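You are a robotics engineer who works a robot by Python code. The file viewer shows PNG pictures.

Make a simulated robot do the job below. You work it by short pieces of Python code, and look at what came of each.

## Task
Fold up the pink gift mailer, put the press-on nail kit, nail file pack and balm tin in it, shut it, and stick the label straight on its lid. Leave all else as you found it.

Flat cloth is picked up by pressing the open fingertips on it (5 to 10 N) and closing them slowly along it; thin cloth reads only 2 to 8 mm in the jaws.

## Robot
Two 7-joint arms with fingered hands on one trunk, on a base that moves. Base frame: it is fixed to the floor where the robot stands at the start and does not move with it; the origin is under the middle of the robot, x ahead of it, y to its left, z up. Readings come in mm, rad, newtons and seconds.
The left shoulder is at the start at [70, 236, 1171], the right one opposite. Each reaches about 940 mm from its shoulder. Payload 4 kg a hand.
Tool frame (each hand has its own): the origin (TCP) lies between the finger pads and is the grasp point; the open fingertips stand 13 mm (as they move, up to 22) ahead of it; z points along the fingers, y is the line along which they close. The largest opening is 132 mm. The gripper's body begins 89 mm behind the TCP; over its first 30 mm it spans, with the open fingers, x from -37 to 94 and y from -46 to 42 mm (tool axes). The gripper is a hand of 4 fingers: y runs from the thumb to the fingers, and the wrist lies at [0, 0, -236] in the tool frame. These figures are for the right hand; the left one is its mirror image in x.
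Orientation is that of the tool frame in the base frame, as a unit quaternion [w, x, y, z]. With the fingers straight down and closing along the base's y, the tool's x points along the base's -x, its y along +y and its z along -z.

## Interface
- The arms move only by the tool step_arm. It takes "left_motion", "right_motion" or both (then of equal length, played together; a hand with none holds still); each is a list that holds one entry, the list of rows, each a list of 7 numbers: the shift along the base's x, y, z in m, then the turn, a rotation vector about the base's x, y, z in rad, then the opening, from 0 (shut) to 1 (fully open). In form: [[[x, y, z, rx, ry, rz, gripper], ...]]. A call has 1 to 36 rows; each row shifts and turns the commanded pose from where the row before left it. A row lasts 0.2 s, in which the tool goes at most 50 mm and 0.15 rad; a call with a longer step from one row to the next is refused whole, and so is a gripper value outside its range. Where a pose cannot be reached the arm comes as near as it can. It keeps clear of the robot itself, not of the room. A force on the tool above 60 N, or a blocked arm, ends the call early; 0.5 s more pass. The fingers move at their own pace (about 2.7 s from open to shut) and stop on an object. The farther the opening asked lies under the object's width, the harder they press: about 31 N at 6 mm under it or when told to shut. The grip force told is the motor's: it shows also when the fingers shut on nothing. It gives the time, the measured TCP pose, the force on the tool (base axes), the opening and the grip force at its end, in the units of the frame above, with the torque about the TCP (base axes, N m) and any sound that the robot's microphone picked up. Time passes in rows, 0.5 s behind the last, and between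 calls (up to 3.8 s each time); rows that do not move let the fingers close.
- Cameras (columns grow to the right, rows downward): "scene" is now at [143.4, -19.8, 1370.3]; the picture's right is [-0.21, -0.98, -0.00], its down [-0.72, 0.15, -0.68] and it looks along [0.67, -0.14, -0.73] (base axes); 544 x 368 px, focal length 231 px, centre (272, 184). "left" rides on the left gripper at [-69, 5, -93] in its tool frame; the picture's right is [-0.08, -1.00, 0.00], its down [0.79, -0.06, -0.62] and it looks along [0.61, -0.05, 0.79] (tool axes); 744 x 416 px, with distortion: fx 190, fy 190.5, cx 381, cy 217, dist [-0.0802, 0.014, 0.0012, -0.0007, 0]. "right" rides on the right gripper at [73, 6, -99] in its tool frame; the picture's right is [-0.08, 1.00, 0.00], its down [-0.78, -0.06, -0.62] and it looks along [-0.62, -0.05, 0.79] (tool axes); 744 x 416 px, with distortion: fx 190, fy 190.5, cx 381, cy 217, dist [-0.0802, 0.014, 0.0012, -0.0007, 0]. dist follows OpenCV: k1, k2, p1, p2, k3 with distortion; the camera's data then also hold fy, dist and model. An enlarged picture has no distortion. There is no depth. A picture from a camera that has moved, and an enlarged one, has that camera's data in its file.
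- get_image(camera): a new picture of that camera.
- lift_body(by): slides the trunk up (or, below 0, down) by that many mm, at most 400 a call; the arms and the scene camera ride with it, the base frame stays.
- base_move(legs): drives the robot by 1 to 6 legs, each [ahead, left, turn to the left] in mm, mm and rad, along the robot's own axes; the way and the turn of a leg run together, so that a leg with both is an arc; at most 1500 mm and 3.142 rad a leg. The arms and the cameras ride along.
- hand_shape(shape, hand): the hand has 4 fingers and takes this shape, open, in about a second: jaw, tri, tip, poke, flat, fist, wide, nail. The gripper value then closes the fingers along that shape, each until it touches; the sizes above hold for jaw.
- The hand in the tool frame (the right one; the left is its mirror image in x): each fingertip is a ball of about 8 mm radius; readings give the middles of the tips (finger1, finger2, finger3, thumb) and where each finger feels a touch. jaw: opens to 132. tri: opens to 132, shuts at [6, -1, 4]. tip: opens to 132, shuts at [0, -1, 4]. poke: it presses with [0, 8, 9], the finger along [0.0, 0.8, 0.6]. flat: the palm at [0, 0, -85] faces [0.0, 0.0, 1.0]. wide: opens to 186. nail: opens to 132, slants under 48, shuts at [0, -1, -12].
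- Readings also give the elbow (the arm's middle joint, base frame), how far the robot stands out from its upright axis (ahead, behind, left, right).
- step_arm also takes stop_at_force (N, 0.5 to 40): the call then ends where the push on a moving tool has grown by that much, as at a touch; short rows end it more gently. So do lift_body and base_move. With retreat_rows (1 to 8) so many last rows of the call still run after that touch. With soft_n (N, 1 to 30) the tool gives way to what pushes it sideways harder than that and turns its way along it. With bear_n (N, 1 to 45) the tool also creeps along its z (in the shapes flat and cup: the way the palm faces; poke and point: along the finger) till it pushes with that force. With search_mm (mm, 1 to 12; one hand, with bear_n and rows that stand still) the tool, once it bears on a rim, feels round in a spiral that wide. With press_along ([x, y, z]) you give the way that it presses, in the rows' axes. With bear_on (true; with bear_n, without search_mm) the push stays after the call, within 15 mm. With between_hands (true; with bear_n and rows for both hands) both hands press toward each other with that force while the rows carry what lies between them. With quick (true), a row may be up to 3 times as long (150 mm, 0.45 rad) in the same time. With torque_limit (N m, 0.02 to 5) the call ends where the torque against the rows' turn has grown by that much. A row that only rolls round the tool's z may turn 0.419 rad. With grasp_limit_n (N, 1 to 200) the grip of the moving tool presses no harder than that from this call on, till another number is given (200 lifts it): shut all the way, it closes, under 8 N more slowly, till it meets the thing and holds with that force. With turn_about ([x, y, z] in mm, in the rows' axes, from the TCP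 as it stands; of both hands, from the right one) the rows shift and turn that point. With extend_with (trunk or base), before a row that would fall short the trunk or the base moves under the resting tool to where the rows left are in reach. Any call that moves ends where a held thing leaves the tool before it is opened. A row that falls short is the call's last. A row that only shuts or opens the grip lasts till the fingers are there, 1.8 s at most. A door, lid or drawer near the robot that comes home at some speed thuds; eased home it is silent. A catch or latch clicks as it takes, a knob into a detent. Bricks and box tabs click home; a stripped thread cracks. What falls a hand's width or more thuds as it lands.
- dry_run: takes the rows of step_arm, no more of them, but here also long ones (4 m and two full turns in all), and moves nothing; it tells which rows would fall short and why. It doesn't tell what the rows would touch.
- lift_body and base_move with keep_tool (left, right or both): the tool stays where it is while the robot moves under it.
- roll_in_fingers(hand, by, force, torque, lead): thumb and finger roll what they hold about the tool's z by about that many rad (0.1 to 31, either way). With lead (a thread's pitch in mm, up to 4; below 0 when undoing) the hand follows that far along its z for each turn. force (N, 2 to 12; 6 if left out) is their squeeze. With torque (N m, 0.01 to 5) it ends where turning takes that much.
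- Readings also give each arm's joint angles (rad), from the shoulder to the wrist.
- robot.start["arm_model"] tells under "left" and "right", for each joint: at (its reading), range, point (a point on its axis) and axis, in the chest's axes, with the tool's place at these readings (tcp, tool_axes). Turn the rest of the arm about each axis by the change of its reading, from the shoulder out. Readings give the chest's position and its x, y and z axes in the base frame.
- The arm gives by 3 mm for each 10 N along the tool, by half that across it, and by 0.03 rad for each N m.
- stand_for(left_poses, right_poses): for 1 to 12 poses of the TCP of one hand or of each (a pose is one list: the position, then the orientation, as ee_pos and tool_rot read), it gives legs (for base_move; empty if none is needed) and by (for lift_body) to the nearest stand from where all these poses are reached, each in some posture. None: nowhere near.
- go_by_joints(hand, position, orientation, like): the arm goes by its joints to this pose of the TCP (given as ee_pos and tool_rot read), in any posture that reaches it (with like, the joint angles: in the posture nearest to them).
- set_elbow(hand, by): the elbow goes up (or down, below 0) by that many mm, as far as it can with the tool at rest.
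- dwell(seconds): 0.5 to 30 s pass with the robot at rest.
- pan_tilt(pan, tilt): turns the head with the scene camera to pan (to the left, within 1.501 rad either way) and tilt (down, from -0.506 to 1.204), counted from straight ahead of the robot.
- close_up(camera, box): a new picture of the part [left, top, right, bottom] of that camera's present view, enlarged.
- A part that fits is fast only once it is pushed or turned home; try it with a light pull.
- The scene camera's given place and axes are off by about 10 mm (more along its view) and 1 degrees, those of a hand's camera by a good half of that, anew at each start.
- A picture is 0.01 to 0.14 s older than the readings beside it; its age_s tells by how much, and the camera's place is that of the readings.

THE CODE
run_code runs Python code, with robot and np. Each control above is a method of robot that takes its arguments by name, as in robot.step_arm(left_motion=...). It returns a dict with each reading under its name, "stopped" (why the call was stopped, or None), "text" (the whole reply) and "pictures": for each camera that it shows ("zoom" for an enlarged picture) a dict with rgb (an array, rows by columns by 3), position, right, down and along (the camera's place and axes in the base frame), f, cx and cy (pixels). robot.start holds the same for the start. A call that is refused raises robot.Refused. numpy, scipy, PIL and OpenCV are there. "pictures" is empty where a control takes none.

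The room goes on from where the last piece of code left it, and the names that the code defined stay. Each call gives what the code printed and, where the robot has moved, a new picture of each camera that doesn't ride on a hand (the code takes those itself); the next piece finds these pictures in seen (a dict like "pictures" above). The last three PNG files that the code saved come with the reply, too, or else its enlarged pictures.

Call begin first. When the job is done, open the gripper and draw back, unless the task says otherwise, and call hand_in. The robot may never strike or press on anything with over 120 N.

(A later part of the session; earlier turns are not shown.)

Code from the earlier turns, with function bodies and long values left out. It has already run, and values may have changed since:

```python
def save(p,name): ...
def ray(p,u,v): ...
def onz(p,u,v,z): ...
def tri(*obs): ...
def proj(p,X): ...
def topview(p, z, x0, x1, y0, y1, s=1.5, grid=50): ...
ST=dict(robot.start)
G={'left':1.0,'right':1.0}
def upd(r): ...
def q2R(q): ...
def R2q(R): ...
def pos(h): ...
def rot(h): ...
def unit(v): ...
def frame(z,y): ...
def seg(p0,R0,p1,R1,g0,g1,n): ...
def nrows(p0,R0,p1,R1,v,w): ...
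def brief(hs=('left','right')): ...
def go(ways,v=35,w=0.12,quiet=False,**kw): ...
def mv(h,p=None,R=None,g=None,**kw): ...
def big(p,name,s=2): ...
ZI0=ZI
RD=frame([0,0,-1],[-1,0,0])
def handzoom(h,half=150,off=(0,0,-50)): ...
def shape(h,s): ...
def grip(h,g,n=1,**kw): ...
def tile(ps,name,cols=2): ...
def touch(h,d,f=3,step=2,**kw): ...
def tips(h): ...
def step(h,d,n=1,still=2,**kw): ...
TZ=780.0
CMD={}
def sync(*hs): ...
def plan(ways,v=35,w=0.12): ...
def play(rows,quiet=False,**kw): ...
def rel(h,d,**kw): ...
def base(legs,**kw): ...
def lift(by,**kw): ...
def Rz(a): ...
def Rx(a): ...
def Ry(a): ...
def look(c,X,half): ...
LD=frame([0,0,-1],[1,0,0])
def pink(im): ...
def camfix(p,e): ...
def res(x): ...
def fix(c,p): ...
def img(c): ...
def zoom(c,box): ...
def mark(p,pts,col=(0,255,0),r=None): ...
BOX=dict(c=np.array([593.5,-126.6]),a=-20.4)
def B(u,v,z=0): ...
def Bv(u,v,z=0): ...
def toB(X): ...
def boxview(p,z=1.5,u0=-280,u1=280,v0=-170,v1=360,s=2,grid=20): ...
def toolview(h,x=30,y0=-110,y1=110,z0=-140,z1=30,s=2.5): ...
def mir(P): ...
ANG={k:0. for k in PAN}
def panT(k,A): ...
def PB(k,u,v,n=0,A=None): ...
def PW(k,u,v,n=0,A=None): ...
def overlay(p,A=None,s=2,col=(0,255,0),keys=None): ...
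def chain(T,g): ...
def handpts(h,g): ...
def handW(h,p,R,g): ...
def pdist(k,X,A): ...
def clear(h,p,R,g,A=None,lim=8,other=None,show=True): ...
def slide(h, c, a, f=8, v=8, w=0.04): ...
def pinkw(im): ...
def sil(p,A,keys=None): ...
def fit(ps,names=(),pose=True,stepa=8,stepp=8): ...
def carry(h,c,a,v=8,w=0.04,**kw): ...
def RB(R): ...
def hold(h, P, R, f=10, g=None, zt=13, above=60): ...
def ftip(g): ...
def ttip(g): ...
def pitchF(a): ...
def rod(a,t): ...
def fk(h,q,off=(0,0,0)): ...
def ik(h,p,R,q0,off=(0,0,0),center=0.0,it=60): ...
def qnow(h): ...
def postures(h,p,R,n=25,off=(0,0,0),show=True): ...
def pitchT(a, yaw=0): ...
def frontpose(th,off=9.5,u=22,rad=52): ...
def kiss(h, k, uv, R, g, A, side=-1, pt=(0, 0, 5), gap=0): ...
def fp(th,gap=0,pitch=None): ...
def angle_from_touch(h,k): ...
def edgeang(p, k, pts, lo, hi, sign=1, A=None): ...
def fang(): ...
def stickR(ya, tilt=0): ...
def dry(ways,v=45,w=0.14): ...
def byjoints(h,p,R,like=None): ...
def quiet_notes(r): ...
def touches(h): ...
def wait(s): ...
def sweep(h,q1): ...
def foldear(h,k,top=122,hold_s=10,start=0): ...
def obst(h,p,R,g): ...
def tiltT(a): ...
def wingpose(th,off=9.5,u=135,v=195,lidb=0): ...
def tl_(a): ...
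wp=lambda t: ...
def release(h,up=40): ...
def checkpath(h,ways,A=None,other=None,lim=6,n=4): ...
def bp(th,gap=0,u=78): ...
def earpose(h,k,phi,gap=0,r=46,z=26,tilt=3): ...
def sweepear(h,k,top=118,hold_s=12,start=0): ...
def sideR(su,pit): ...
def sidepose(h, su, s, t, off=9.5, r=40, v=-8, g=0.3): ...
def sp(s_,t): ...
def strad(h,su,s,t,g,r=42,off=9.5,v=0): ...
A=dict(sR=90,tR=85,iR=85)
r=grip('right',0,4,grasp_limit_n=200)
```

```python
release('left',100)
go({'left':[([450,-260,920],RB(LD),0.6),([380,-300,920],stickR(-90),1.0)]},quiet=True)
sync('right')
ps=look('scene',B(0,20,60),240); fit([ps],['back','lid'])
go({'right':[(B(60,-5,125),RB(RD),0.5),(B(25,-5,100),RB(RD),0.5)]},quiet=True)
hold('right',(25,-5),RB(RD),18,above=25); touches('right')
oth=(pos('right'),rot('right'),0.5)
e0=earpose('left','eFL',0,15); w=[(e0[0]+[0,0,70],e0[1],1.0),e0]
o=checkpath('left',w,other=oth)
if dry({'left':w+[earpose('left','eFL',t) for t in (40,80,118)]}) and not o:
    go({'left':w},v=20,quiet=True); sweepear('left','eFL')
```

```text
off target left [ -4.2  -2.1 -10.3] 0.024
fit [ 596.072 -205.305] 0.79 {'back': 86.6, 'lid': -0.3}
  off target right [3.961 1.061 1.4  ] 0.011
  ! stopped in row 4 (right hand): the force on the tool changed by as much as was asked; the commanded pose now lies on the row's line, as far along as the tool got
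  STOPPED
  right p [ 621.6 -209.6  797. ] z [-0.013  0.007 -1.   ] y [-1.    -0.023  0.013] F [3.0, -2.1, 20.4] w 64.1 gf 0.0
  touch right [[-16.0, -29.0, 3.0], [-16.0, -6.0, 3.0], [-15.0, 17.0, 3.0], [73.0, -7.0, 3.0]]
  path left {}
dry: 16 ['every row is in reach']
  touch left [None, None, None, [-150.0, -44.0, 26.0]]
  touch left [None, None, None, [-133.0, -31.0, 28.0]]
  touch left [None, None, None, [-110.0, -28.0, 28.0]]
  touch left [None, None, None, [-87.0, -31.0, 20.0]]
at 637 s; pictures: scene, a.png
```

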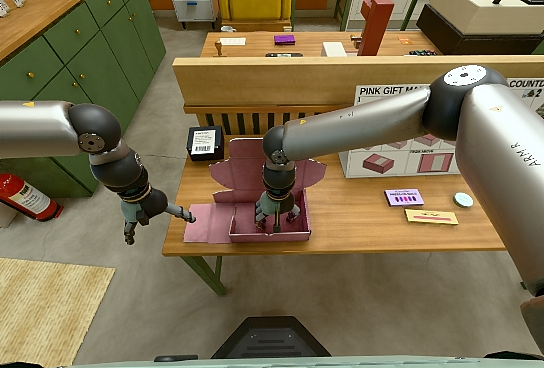

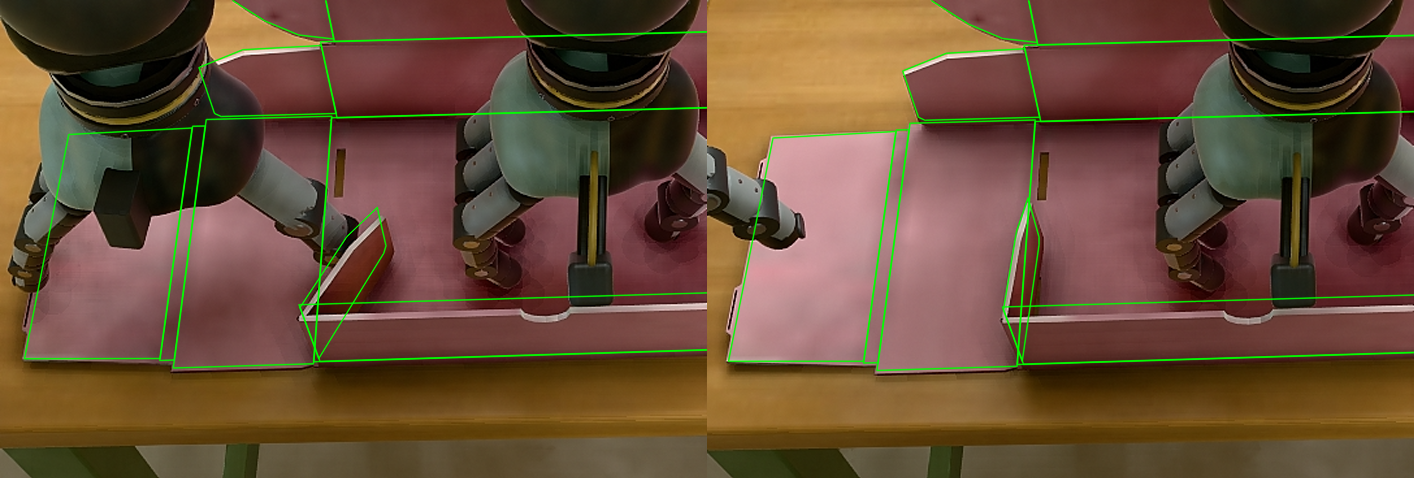

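```python
BOX['c']=np.array([596.,-207.]); BOX['a']=0.6; ANG['front']=86
e0=earpose('left','eBL',0,14)
w=[(e0[0]+[-60,-50,60],e0[1],1.0),(e0[0]+[-35,0,10],e0[1],1.0),e0]
o=checkpath('left',w,other=oth)
if dry({'left':w+[earpose('left','eBL',t) for t in (40,80,118)]}) and not o:
    go({'left':w},v=20,quiet=True); sweepear('left','eBL')
```

```text
path left {}
dry: 16 ['every row is in reach']
  touch left [None, None, None, [-147.0, 49.0, 30.0]]
  touch left [None, None, None, [-131.0, 30.0, 31.0]]
  touch left [None, None, None, [-111.0, 21.0, 30.0]]
  touch left [None, None, None, [-89.0, 30.0, 31.0]]
at 666 s; pictures: scene, a.png
```

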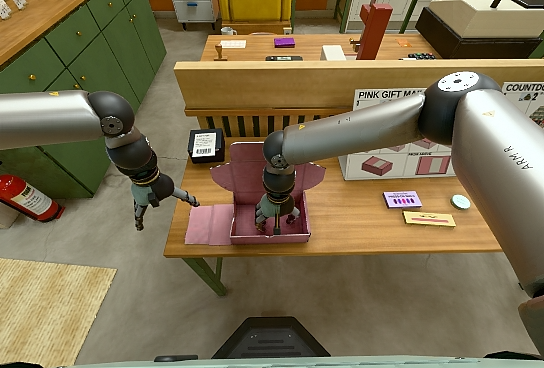

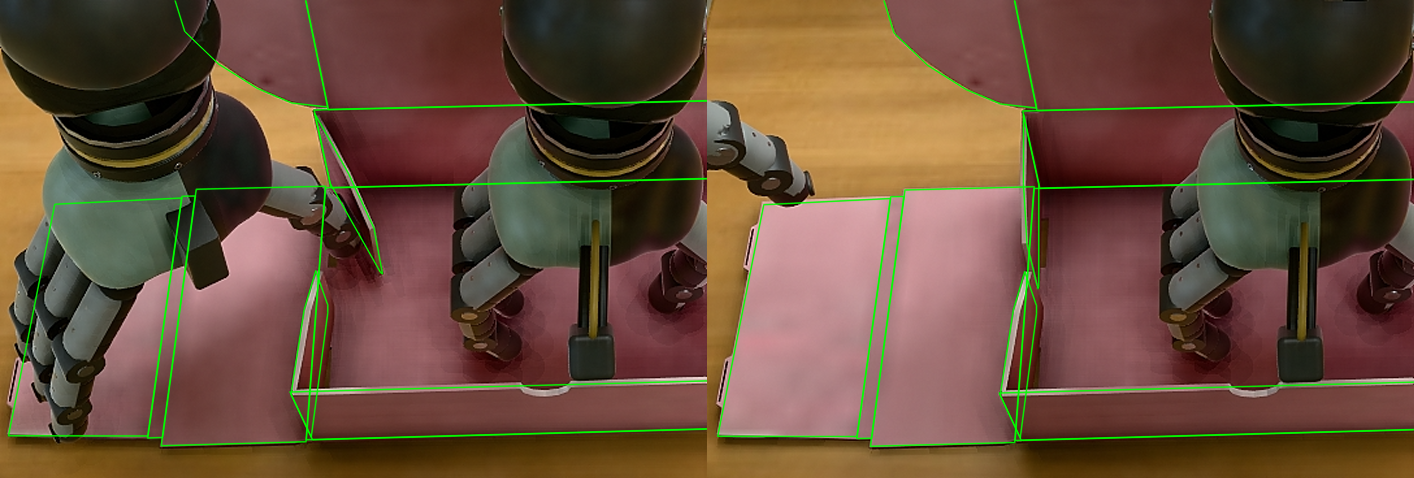

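```python
go({'left':[([300,-300,930],stickR(-90),0.6),([230,-260,930],RB(LD),0.3)]},quiet=True)
release('right',90)
go({'right':[(B(110,0,110),RB(RD),0.3),(B(110,0,48),RB(RD),0.3)]},v=15,quiet=True)
grip('right',0,2,grasp_limit_n=15); touches('right')
carry('right',[505,-207],0,v=8)
grip('right',0.3,3); rel('right',[0,0,75],quiet=True)
ps=look('scene',B(-30,20,60),240); fit([ps],['back'])
save({'rgb':overlay(ps,s=1.5)},'a.png')
```

```text
off target right [ 2.9 -1.9 -6.8] 0.012
right grip 0 [[23.1, 8.0, 5.1], [-0.3, 7.6, 4.8], [-22.7, 8.4, 4.8], [-0.1, -14.4, 2.2]] w 5.6 gf 14.9
  touch right [[108.0, -25.0, 43.0], [107.0, -2.0, 42.0], [108.0, 21.0, 42.0], [116.0, -1.0, 44.0]]
  right p [ 613.8 -205.8  827.4] z [ 0.004  0.001 -1.   ] y [-1.     0.001 -0.004] F [0.8, 0.5, 1.1] w 5.8 gf 14.8
right grip 0.3 [[22.5, 27.7, 5.8], [-0.4, 27.5, 5.5], [-23.8, 26.8, 4.9], [0.6, -30.2, 3.7]] w 38.8 gf 0.0
fit [ 505.928 -207.072] 1.01 {'back': 86.1}
at 684 s; pictures: scene, a.png
```

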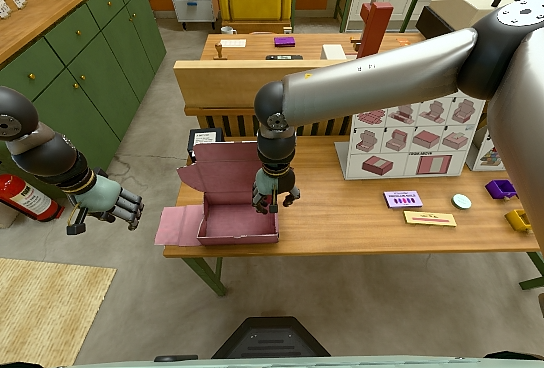

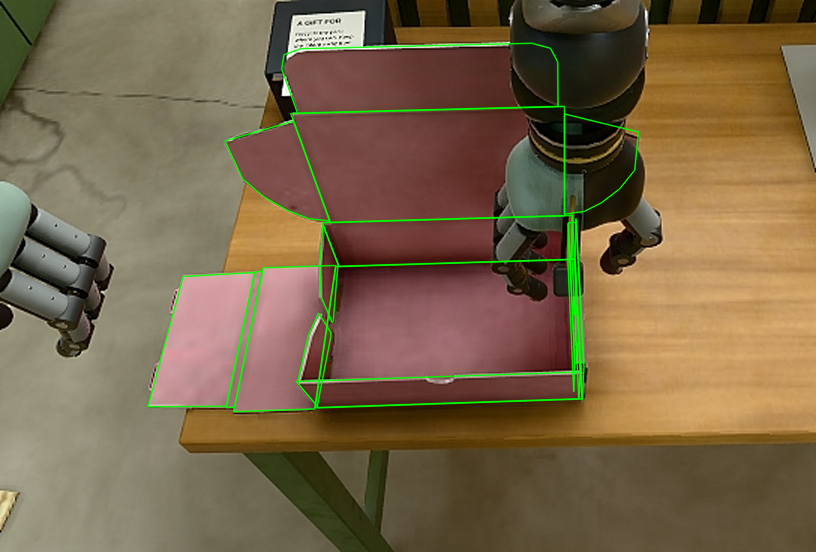

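```python
Rh=stickR(-90)
go({'right':[(B(70,-10,125),Rh,0.1),(B(62,-2,100),Rh,0.1)]},quiet=True); grip('right',0.1,2)
clear('right',B(62,-2,16),Rh,0.1)
hold('right',(62,-2),Rh,25,above=30,zt=16); touches('right')
oth=(pos('right'),rot('right'),0.1)
def sp(s_,t,r=45,off=9.5): return sidepose('left',-1,s_,t,v=-8,r=r,off=off)[0]
Q0=sp(0,0,45,20)
w=[(Q0[0]+[-80,0,50],Q0[1],0.3),(Q0[0]+[-55,0,0],Q0[1],0.3),Q0]
o=checkpath('left',w,other=oth)
print(clear('left',*sp(90,104,38),dict(sL=90,tL=52,iL=52),other=oth,show=False))
if dry({'left':w+[sp(45,10),sp(90,20),sp(90,104)]}):
    go({'left':w},v=20); print(toB(tips('left')).round().tolist())
    for ts in (((0,0),(10,2),(22,5),(32,10)),((45,15,42),(58,20,40),(70,22,40)),((80,22,40),(90,25,40))):
        go({'left':[sp(*t) for t in ts]},v=6,w=0.06); touches('left')
    A=dict(sL=90,tL=12,iL=12)
    tile([overlay(look('scene',B(-90,0,60),130),A,s=1.4),overlay(img('left'),A,s=1)],'a.png')
```

```text
right grip 0.1 [[22.7, 13.6, 4.8], [-0.1, 14.2, 5.4], [-22.9, 15.5, 4.5], [-0.4, -15.8, 3.2]] w 13.5 gf 0.2
   clear right {'base': ('f1_tip', 1), 'table': ('f1_tip', 2)}
  ! stopped in row 5 (right hand): the force on the tool changed by as much as was asked; the commanded pose now lies on the row's line, as far along as the tool got
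  STOPPED
  right p [ 566.7 -211.7  794.2] z [-0.006 -0.008 -1.   ] y [ 0.018 -1.     0.008] F [3.4, -8.4, 20.5] w 14.4 gf 0.0
  touch right [[86.0, -14.0, 3.0], [62.0, -15.0, 3.0], [39.0, -15.0, 2.0], None]
  path left {'iL': (2, 'th_m', 3)}
{'iL': ('th_tip', 0), 'other': ('f3_d', 'palm', 25)}
dry: 18 ['every row is in reach']
  left p [ 290.7 -220.6  781.8] z [ 0.71   0.015 -0.704] y [0.704 0.014 0.71 ] F [-0.5, 0.3, -0.1] w 39.8 gf 0.2
[[-192.0, -33.0, 17.0], [-192.0, -10.0, 18.0], [-192.0, 13.0, 18.0], [-234.0, -10.0, -21.0]]
  left p [ 308.8 -220.   865.7] z [ 0.711  0.017 -0.703] y [0.703 0.016 0.711] F [0.1, 0.1, -0.9] w 39.8 gf 0.1
  touch left [None, None, None, [-210.0, -10.0, 68.0]]
  left p [ 380.7 -217.6  914.8] z [ 0.71   0.015 -0.704] y [0.704 0.014 0.71 ] F [-1.2, -0.4, -0.1] w 39.5 gf 0.0
  touch left [None, None, None, [-135.0, -8.0, 112.0]]
  left p [ 421.1 -218.   919.5] z [ 0.708  0.015 -0.706] y [0.706 0.015 0.708] F [-3.0, 1.4, 0.0] w 39.8 gf 0.0
  touch left [None, None, None, [-98.0, -11.0, 107.0]]
at 705 s; pictures: scene, a.png
```

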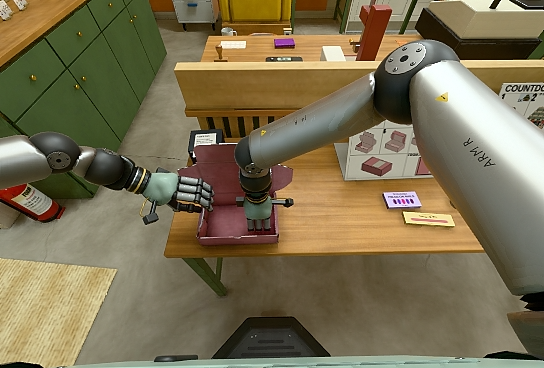

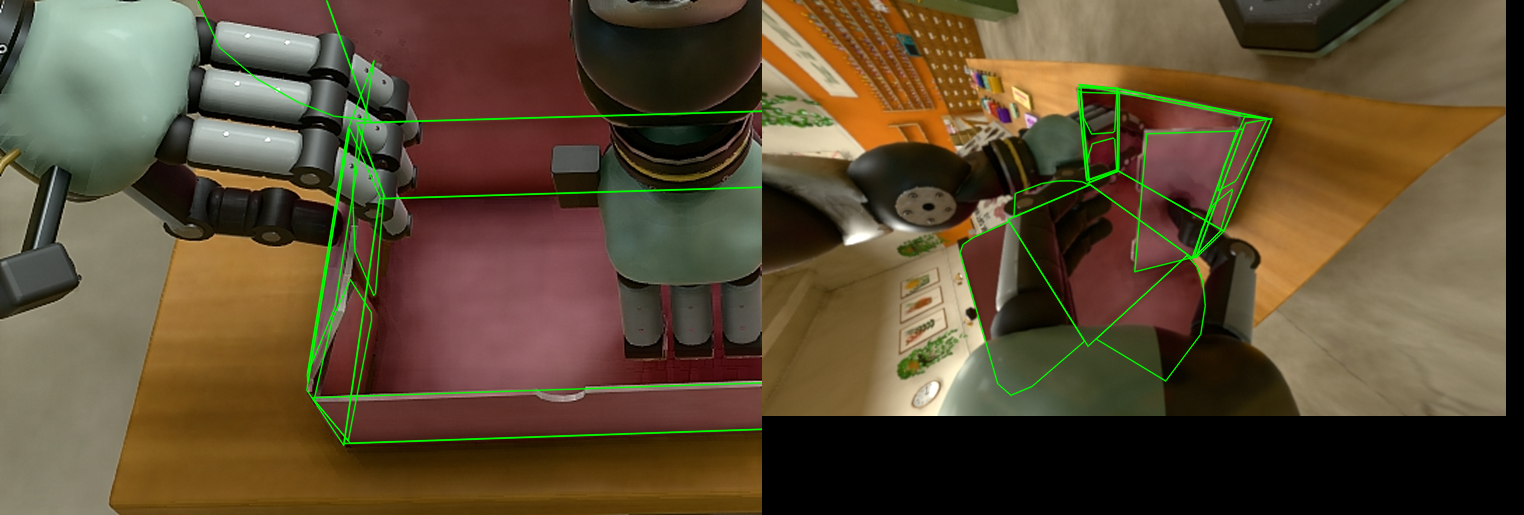

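```python
for ts in ((40,55,70),(82,94,104)):
    go({'left':[sp(90,t,38) for t in ts]},v=5,w=0.06,quiet=True); touches('left')
wait(13)
a=overlay(look('scene',B(-90,0,60),100),dict(sL=90,tL=52,iL=52),s=1.3)
go({'left':[sp(90,85,38),sp(88,60,38),sp(75,45,38),(sp(60,40,38)[0]+[-25,0,15],None)]},v=8,quiet=True)
go({'left':[(CMD['left'][0]+[-30,0,25],None)]},quiet=True); wait(0.5); sync('left')
ANG.update(sL=66,tL=40,iL=40)
tile([a,overlay(look('scene',B(-90,0,60),100),s=1.3)],'a.png')
```

```text
touch left [None, None, None, [-68.0, -10.0, 88.0]]
  touch left [None, None, None, [-65.0, -11.0, 60.0]]
at 728 s; pictures: scene, a.png
```

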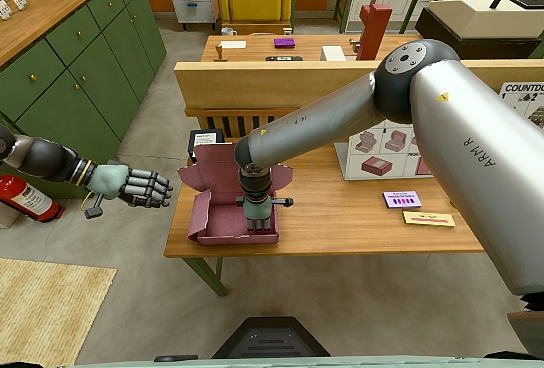

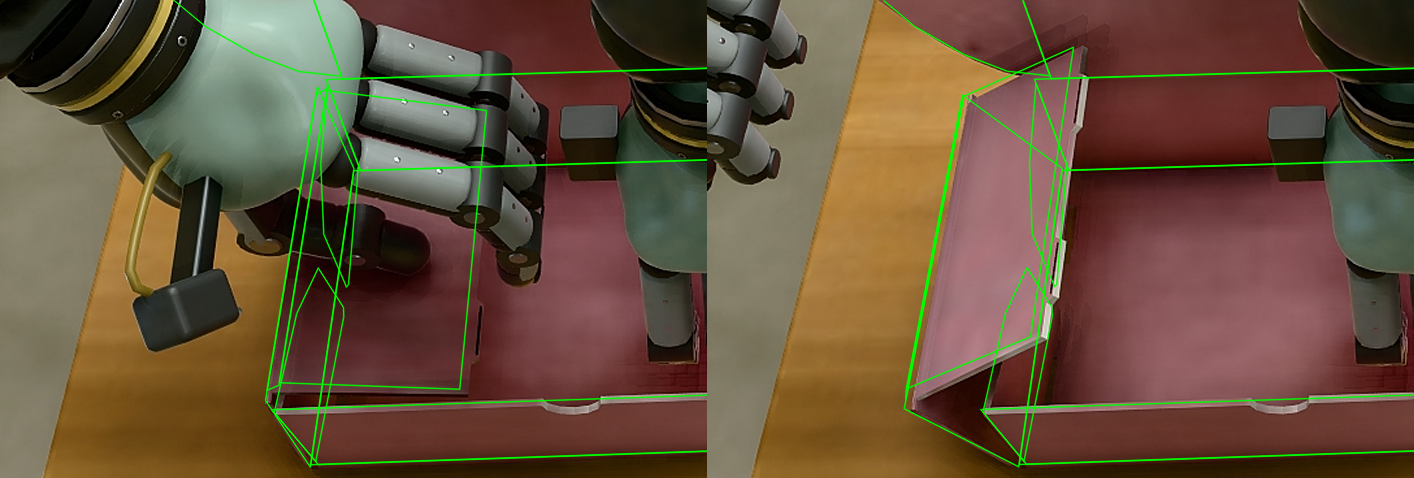

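```python
_hp=handpts
def handpts(h,g):
    n,P,r=_hp(h,g); sg=1 if h=='right' else -1
    return n+['box','box'],np.vstack([P,[[-sg*50,0,-125],[-sg*50,0,-140]]]),np.r_[r,18,18]
Q=strad('left',-1,66,80,0.4,off=22)[0]
w=[(Q[0]+[-40,0,50],RB(LD),0.4),Q]
o=checkpath('left',w,other=oth)
if dry({'left':w+[strad('left',-1,90,122,0.4)[0]]}) and not o:
    go({'left':w},quiet=True)
    for ts in (((66,80),(80,88),(90,96)),((90,110),(90,122))):
        go({'left':[strad('left',-1,*t,0.4)[0] for t in ts]},v=5,quiet=True); touches('left')
    for g,u,z in ((0.3,98,49),(0.2,103,39),(0.1,108,36)):
        go({'left':[(B(-u,0,z),RB(LD),g)]},v=3,quiet=True,grasp_limit_n=200); grip('left',g,3); touches('left'); print(ST['left_force'])
    grip('left',0,4); touches('left'); brief(['left'])
    tile([look('scene',B(-100,-20,40),75),look('left',B(-105,-35,40),70)],'a.png')
```

```text
path left {}
dry: 10 ['every row is in reach']
  touch left [None, [-65.0, 1.0, 68.0], None, None]
  touch left [None, [-65.0, 0.0, 47.0], None, None]
left grip 0.3 [[-22.7, 28.8, 4.4], [0.0, 27.9, 6.1], [23.2, 28.2, 4.5], [0.5, -29.2, 3.7]] w 39.2 gf 0.0
  touch left [[-75.0, -22.0, 37.0], [-75.0, 1.0, 37.0], [-76.0, 24.0, 37.0], None]
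[2.3, 1.1, 1.7]
left grip 0.2 [[-22.9, 19.9, 6.1], [-0.5, 19.6, 4.8], [23.3, 19.9, 4.8], [0.0, -18.8, 2.9]] w 23.7 gf 1.3
  touch left [[-90.0, -22.0, 30.0], [-90.0, 1.0, 30.0], [-89.0, 24.0, 30.0], [-113.0, 2.0, 34.0]]
[0.7, 1.2, 0.9]
left grip 0.1 [[-23.4, 18.0, 4.2], [-0.2, 17.6, 4.6], [23.2, 18.6, 4.9], [0.8, -15.8, 2.2]] w 21.4 gf 30.2
  touch left [[-94.0, -22.0, 32.0], [-94.0, 1.0, 32.0], [-94.0, 24.0, 32.0], [-115.0, 1.0, 35.0]]
[4.4, -0.7, 4.6]
left grip 0 [[-22.7, 16.4, 3.8], [0.2, 16.8, 4.8], [23.4, 16.1, 4.2], [-0.1, -15.4, 0.6]] w 21.4 gf 31.5
  touch left [[-96.0, -21.0, 31.0], [-96.0, 1.0, 32.0], [-96.0, 24.0, 31.0], [-115.0, 1.0, 35.0]]
  left p [ 399.3 -207.4  816. ] z [ 0.007  0.001 -1.   ] y [1.    0.017 0.007] F [2.9, -1.4, 4.6] w 21.4 gf 31.5
at 745 s; pictures: scene, a.png
```

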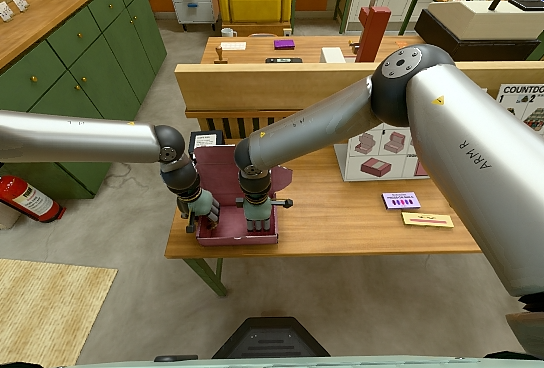

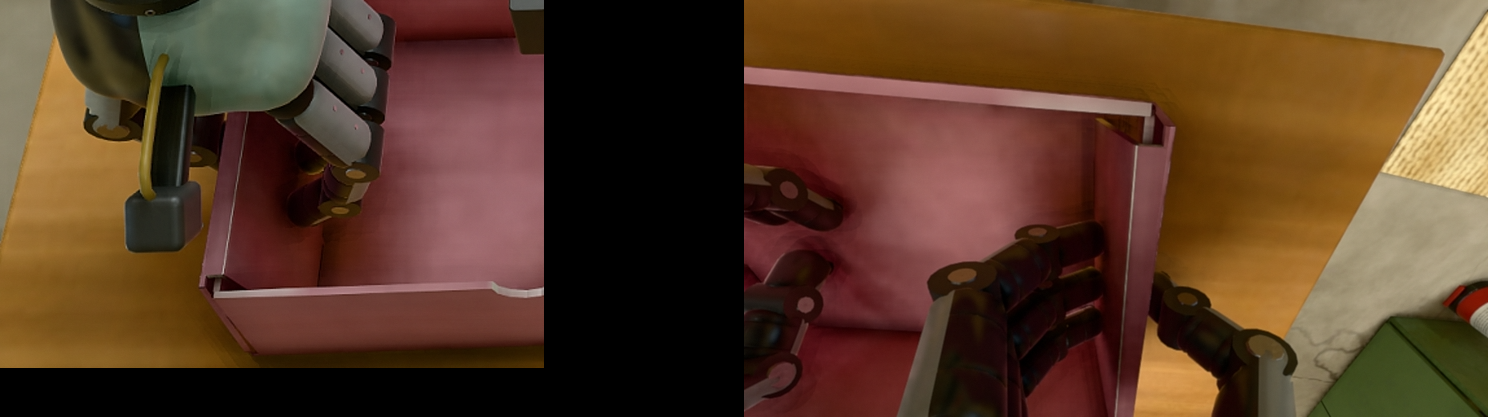

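```python
step('left',[-1,0,3],n=3,still=4); touches('left')
grip('left',0,4); wait(3); touches('left'); brief(['left'])
```

```text
left p [ 394.4 -207.7  816.2] z [ 0.001  0.001 -1.   ] y [1.    0.014 0.001] F [-2.8, -0.2, 1.0] w 13.3 gf 31.3
  touch left [[-105.0, -22.0, 34.0], [-107.0, 2.0, 32.0], [-107.0, 24.0, 33.0], [-116.0, 1.0, 35.0]]
left grip 0 [[-22.9, 11.4, 3.2], [0.2, 11.3, 4.4], [23.7, 11.1, 2.9], [0.3, -10.0, 1.0]] w 13.3 gf 31.1
  touch left [[-105.0, -22.0, 33.0], [-106.0, 2.0, 32.0], [-107.0, 24.0, 33.0], [-115.0, 1.0, 36.0]]
  left p [ 394.4 -207.7  816.2] z [ 0.001  0.001 -1.   ] y [1.    0.014 0.001] F [-3.3, -0.3, -0.5] w 13.3 gf 31.2
at 752 s; pictures: scene
```

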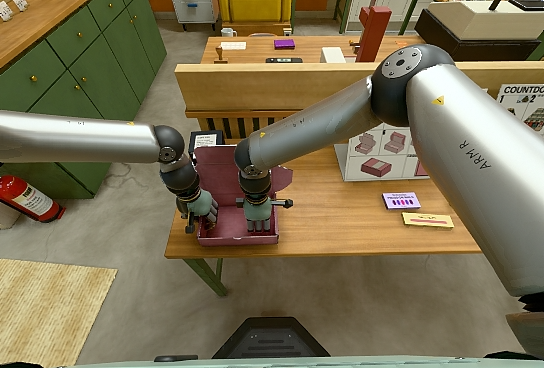

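```python
step('left',[1,0,-2],n=2,still=3,quiet=True); wait(8); print('opening')
grip('left',0.4,3); touches('left')
rel('left',[0,0,90],quiet=True); rel('left',[-60,0,0],quiet=True)
ANG.update(sL=90,tL=90,iL=90,eFL=90,eBL=90)
release('right',100)
mv('right',B(120,-60,170),RB(RD),0.6,quiet=True)
pr=img('right')
tile([look('scene',B(0,0,40),110),look('right',B(-105,0,20),90),look('left',B(105,0,20),90),pr],'a.png')
```

```text
opening
  ! heard: click, click, click, click
left grip 0.4 [[-22.8, 33.2, 4.9], [-0.5, 33.5, 4.7], [23.2, 33.8, 4.6], [-0.6, -36.6, 4.3]] w 51.7 gf 0.0
  touch left None
  off target right [ 0.  -0.1 -8.8] 0.003
at 772 s; pictures: scene, a.png
```

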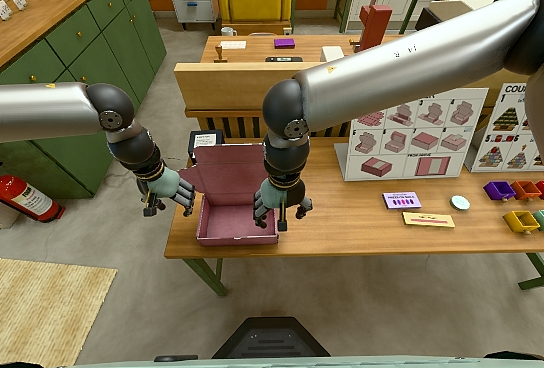

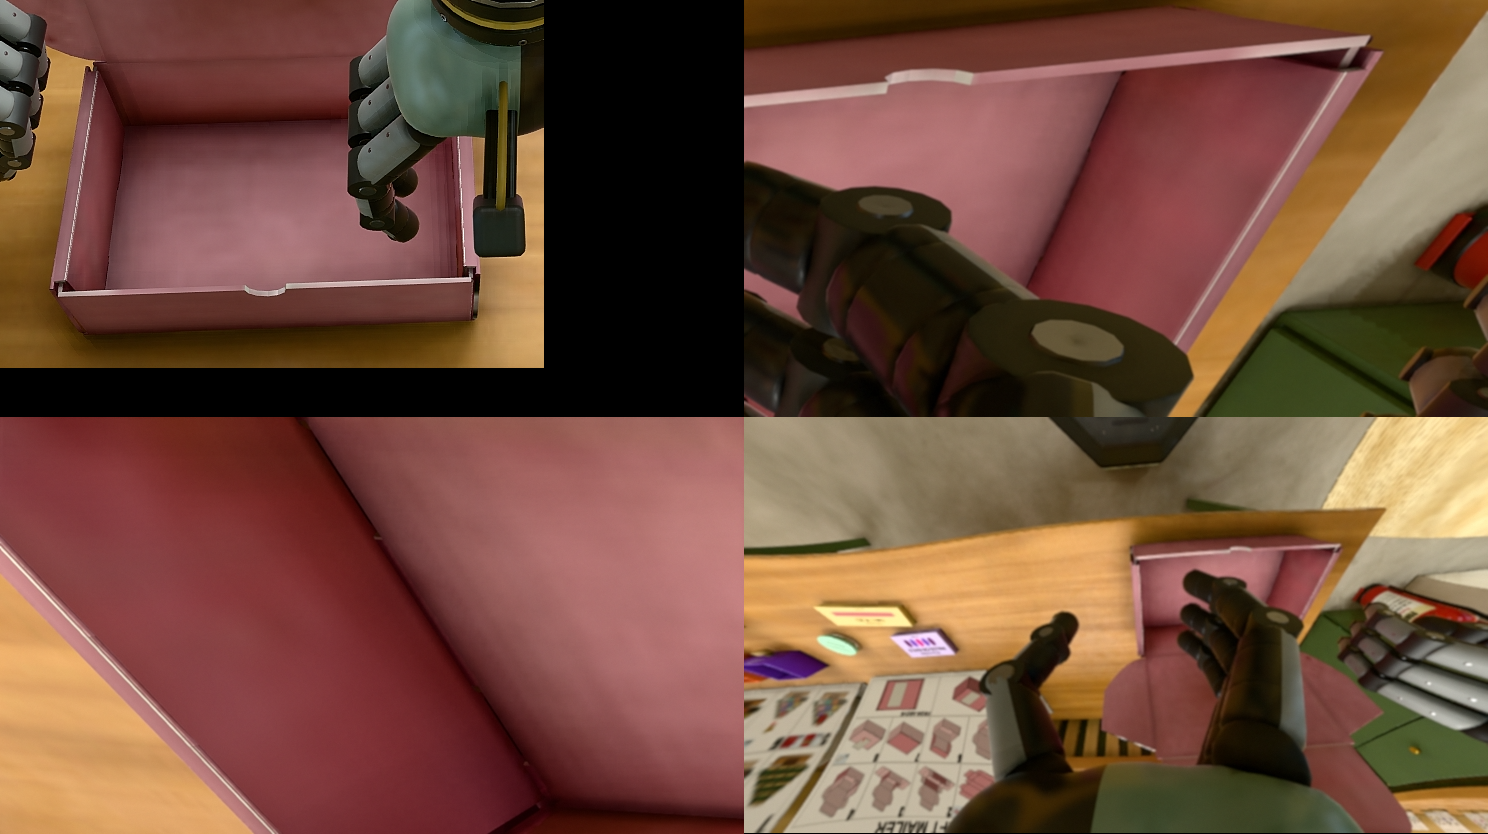

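```python
go({'right':[(B(110,0,110),RB(RD),0.3),(B(110,0,48),RB(RD),0.3)]},v=20,quiet=True)
grip('right',0,2,grasp_limit_n=12); touches('right')
carry('right',[630,-207],0,v=10)
grip('right',0.3,3); rel('right',[0,0,90],quiet=True); mv('right',[800,-260,960],RD,0.8,quiet=True)
mv('left',[330,-300,960],LD,quiet=True)
base([[0,-130,0]]); upd(robot.pan_tilt(pan=-0.3,tilt=0.95))
mv('right',[1110,-250,930],RD,1.0,quiet=True)
Zi=fix('scene',ZI0); Zr=look('right',[1120,-170,790],95)
print(tri((Zi,94/2,153/2),(Zi,94/2,153/2+1e-3))[0] if 0 else '')
tile([topview(Zi,798,960,1290,-270,-90,2.2,20),topview(Zr,798,960,1290,-270,-90,2.2,20),Zr],'a.png')
```

```text
right grip 0 [[22.4, 9.9, 5.4], [-0.5, 9.8, 5.5], [-22.8, 9.8, 5.7], [-0.3, -12.0, 2.8]] w 5.9 gf 11.4
  touch right [[107.0, -24.0, 42.0], [106.0, -1.0, 42.0], [107.0, 22.0, 41.0], [117.0, -1.0, 43.0]]
  right p [ 742.3 -206.7  826.5] z [-0.003  0.    -1.   ] y [-1.     0.003  0.003] F [0.6, 0.2, 0.8] w 5.8 gf 12.0
right grip 0.3 [[23.2, 27.0, 5.2], [0.7, 27.8, 5.3], [-22.1, 28.1, 5.2], [-0.6, -28.9, 4.1]] w 38.9 gf 0.1
base [729.7, -681.9, 1.571] None
at 791 s; pictures: scene, a.png
```

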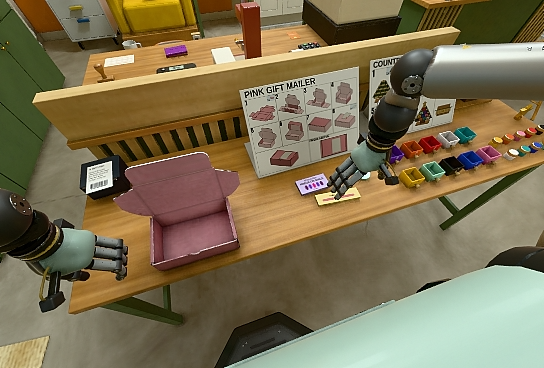

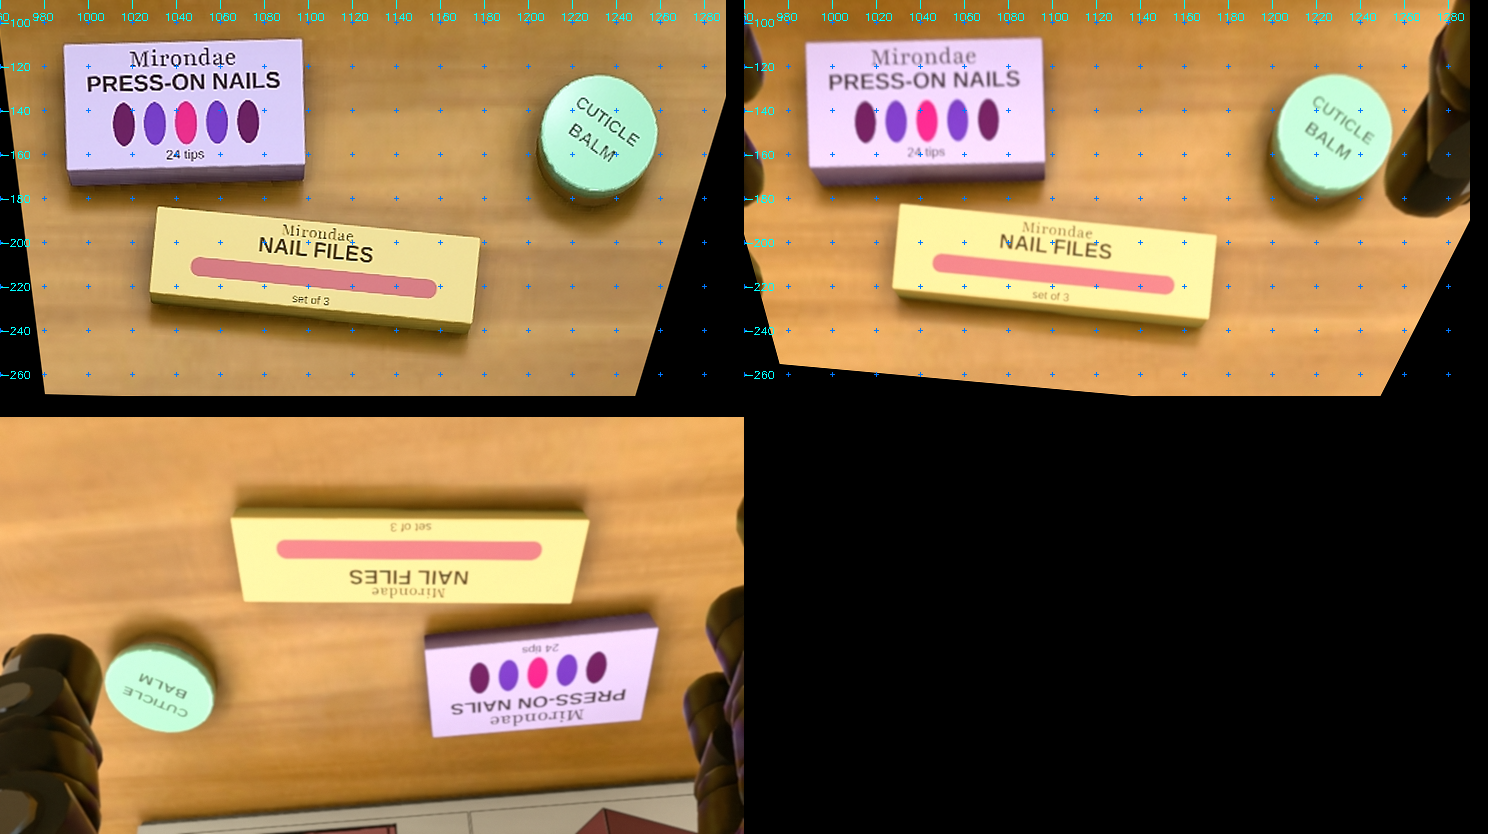

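```python
mv('right',[1110,-270,860],pitchT(62,0)@Rz(0) if 0 else Rx(12)@RD,1.0,quiet=True)
p1=look('right',[1102,-215,785],55); p2=look('right',[1042,-150,790],45); p3=look('right',[1232,-150,790],35)
def sideview(p,y0,ang,x0,x1,s=5):
    # vertical plane through (xm,y0) at heading ang; picture: right=+x, up=+z
    xm=(x0+x1)/2; M=np.stack([Rz(ang)@[1,0,0],[0,0,1],Rz(ang)@[0,-1,0]],1); o=np.array([xm,y0,TZ])
    q=dict(p); q['position']=(p['position']-o)@M
    for k in ('right','down','along'): q[k]=np.array(p[k])@M
    return topview(q,0,x0-xm,x1-xm,-15,35,s,10)
tile([sideview(p1,-224,-5.6,1010,1190),sideview(p2,-161.7,1.4,970,1110),sideview(p3,-172,0,1190,1270),topview(p1,780,1010,1190,-240,-175,5,10)],'a.png',1)
```

```text
at 793 s; pictures: scene, a.png
```

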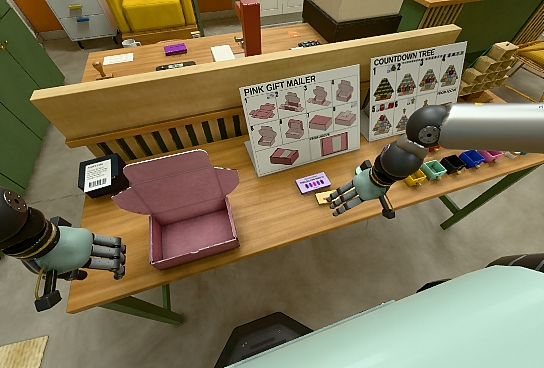

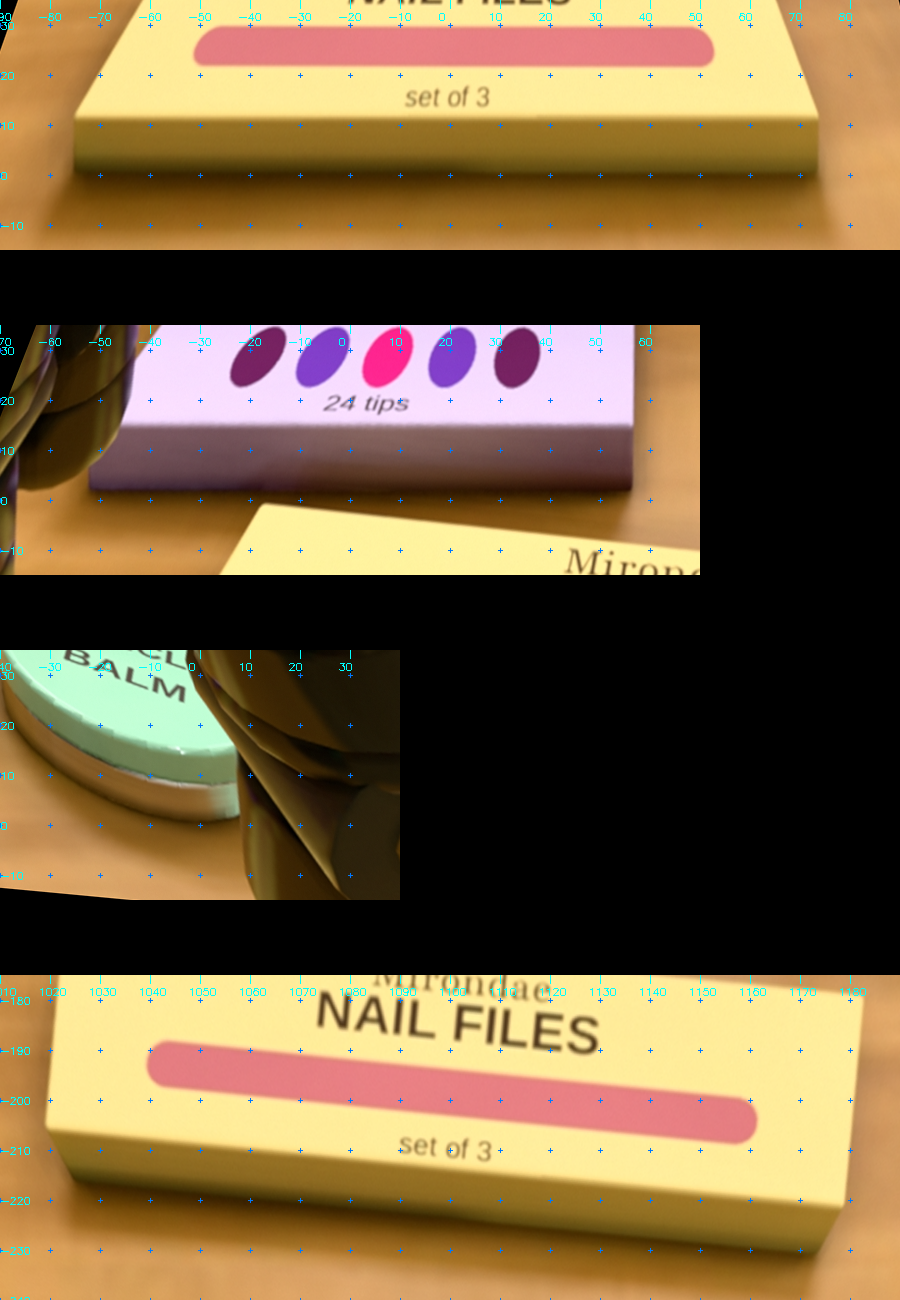

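```python
def pick(h,xy,R,g0,f=10,zt=13.5,above=60):
    go({h:[([*xy,TZ+zt+above],R,g0),([*xy,TZ+zt+10],R,g0)]},v=25,quiet=True)
    e=np.r_[np.array(xy)-pos(h)[:2],0]; rel(h,e,quiet=True)
    touch(h,[0,0,-16],2.5,quiet=True); rel(h,[0,0,1.5],quiet=True)
    grip(h,0,3,grasp_limit_n=f); print(ST.get(h+'_touch')); brief([h])
mv('right',[1042,-200,900],RD,1.0,quiet=True); sync('right')
pick('right',(1042,-131),Rz(1.4)@RD,0.97)
rel('right',[0,-10,60],v=10)
ps=look('scene',B(0,20,90),200); fit([ps],['back'])
tile([look('scene',pos('right'),90),img('right'),overlay(ps,s=1)],'a.png')
```

```text
! stopped in row 8 (right hand): the force on the tool changed by as much as was asked; the commanded pose now lies on the row's line, as far along as the tool got
  STOPPED
right grip 0 [[22.6, 58.8, 4.9], [-0.7, 59.1, 5.6], [-23.0, 58.6, 5.0], [-0.2, -63.8, 4.2]] w 104.7 gf 10.1
[[23.1, 53.1, 5.4], [-0.4, 55.4, 7.3], [-23.5, 51.9, 5.1], [0.1, -56.2, 2.5]]
  right p [1042.1 -131.7  794.1] z [ 0.001  0.001 -1.   ] y [-1.    -0.025 -0.001] F [-0.7, -0.4, 0.2] w 104.7 gf 10.1
  right p [1042.  -141.2  853.6] z [ 0.004  0.001 -1.   ] y [-1.    -0.025 -0.004] F [0.8, 0.2, 0.1] w 104.3 gf 10.3
fit [ 631.169 -203.227] -1.11 {'back': 86.8}
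at 804 s; pictures: scene, a.png
```

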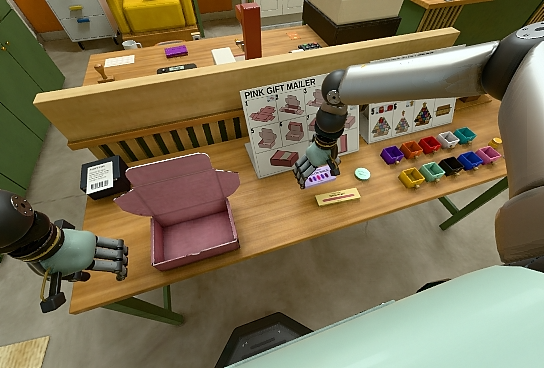

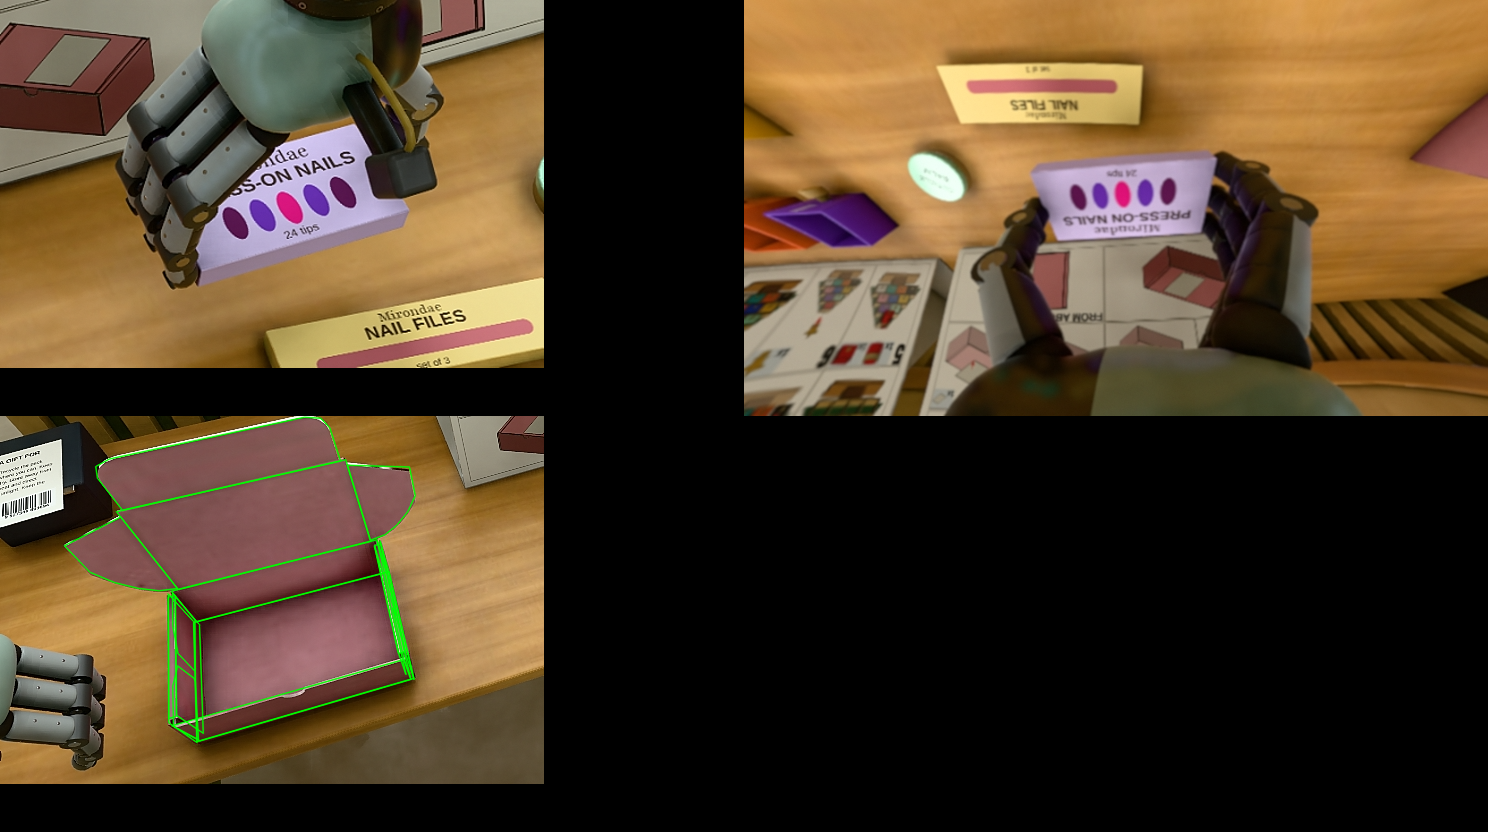

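```python
Rk=RB(Rx(9)@RD)
w=[([1000,-215,910],RB(RD)),(B(20,-12,130),RB(RD)),(B(20,-8,55),RB(RD)),(B(20,26,30),Rk)]
G['right']=0.0
for t in w[1:]: clear('right',t[0],t[1],0.85,lim=10)
clear('right',B(20,26,20),Rk,0.92,lim=10)
if dry({'right':w}):
    go({'right':w[:2]},v=25,quiet=True); go({'right':w[2:]},v=10); print(toB(pos('right')))
    touch('right',[0,0,-16],2.0); print(toB(pos('right')))
    grip('right',0.9,3)
    go({'right':[(pos('right')+Bv(0,-8,45),None),(B(20,-20,130),RB(RD))]},v=12,quiet=True)
    mv('right',[900,-230,910],RD,quiet=True)
    tile([look('scene',B(0,0,30),110)],'a.png',1)
```

```text
clear right {}
   clear right {}
   clear right {'lid': ('box', 4)}
   clear right {'base': ('f1_tip', 1), 'lid': ('box', 3), 'iR': ('th_tip', 6), 'table': ('f1_tip', 3)}
dry: 15 ['every row is in reach']
  right p [ 652.5 -176.3  810.8] z [ 0.004  0.155 -0.988] y [-1.     0.02  -0.001] F [-0.3, -0.7, -0.4] w 103.6 gf 10.0
[20.805 27.335 30.8  ]
  ! stopped in row 7 (right hand): the force on the tool changed by as much as was asked; the commanded pose now lies on the row's line, as far along as the tool got
  STOPPED
  right p [ 651.8 -177.4  801.7] z [ 0.003  0.154 -0.988] y [-1.    0.02  0.  ] F [-0.4, -0.6, -0.6] w 102.9 gf 10.3
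[20.126 26.222 21.7  ]
right grip 0.9 [[22.6, 67.6, 4.9], [-0.2, 67.4, 4.5], [-22.5, 67.3, 5.3], [0.4, -68.7, 4.4]] w 118.6 gf 0.1
at 820 s; pictures: scene, a.png
```

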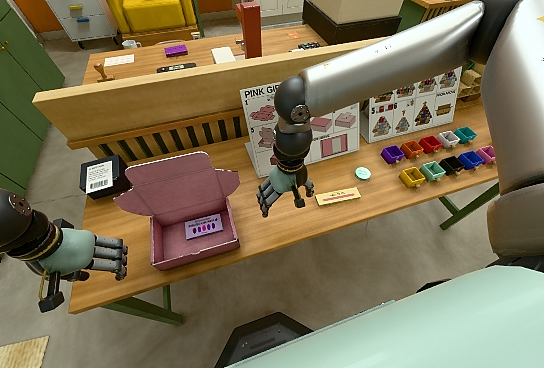

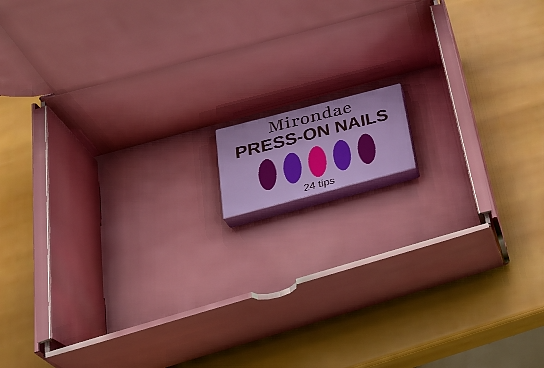

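```python
ps=look('scene',B(0,0,20),110); 
kc=[onz(ps,u,v,TZ+16) for u,v in ((216,129),(401,83),(417,166),(222,218))]; print([toB(k).round().tolist() for k in kc])
shape('right','wide'); wait(1)
for g in (0.92,0.87,0.8): grip('right',g,3)
```

```text
[[-29.0, 47.0, 16.0], [77.0, 46.0, 16.0], [77.0, -9.0, 16.0], [-31.0, -8.0, 16.0]]
right wide [[22.3, 100.4, -11.9], [-0.3, 101.9, -12.6], [-22.8, 101.9, -13.0], [0.1, -101.4, -14.9]] 184.8 [ 900.6 -230.1  907.2]
right grip 0.92 [[22.5, 94.1, -6.9], [0.0, 94.2, -7.5], [-22.7, 94.6, -7.9], [-0.2, -94.2, -9.4]] w 172.7 gf 0.1
right grip 0.87 [[23.0, 88.9, -3.9], [0.0, 88.7, -3.9], [-22.8, 89.3, -5.0], [0.5, -90.8, -4.7]] w 161.4 gf 0.1
right grip 0.8 [[22.9, 83.2, 1.1], [-0.9, 81.9, 0.3], [-23.6, 82.8, -0.2], [-0.5, -83.7, -1.2]] w 149.1 gf 0.0
at 826 s; pictures: scene, 700_zoom.png
```

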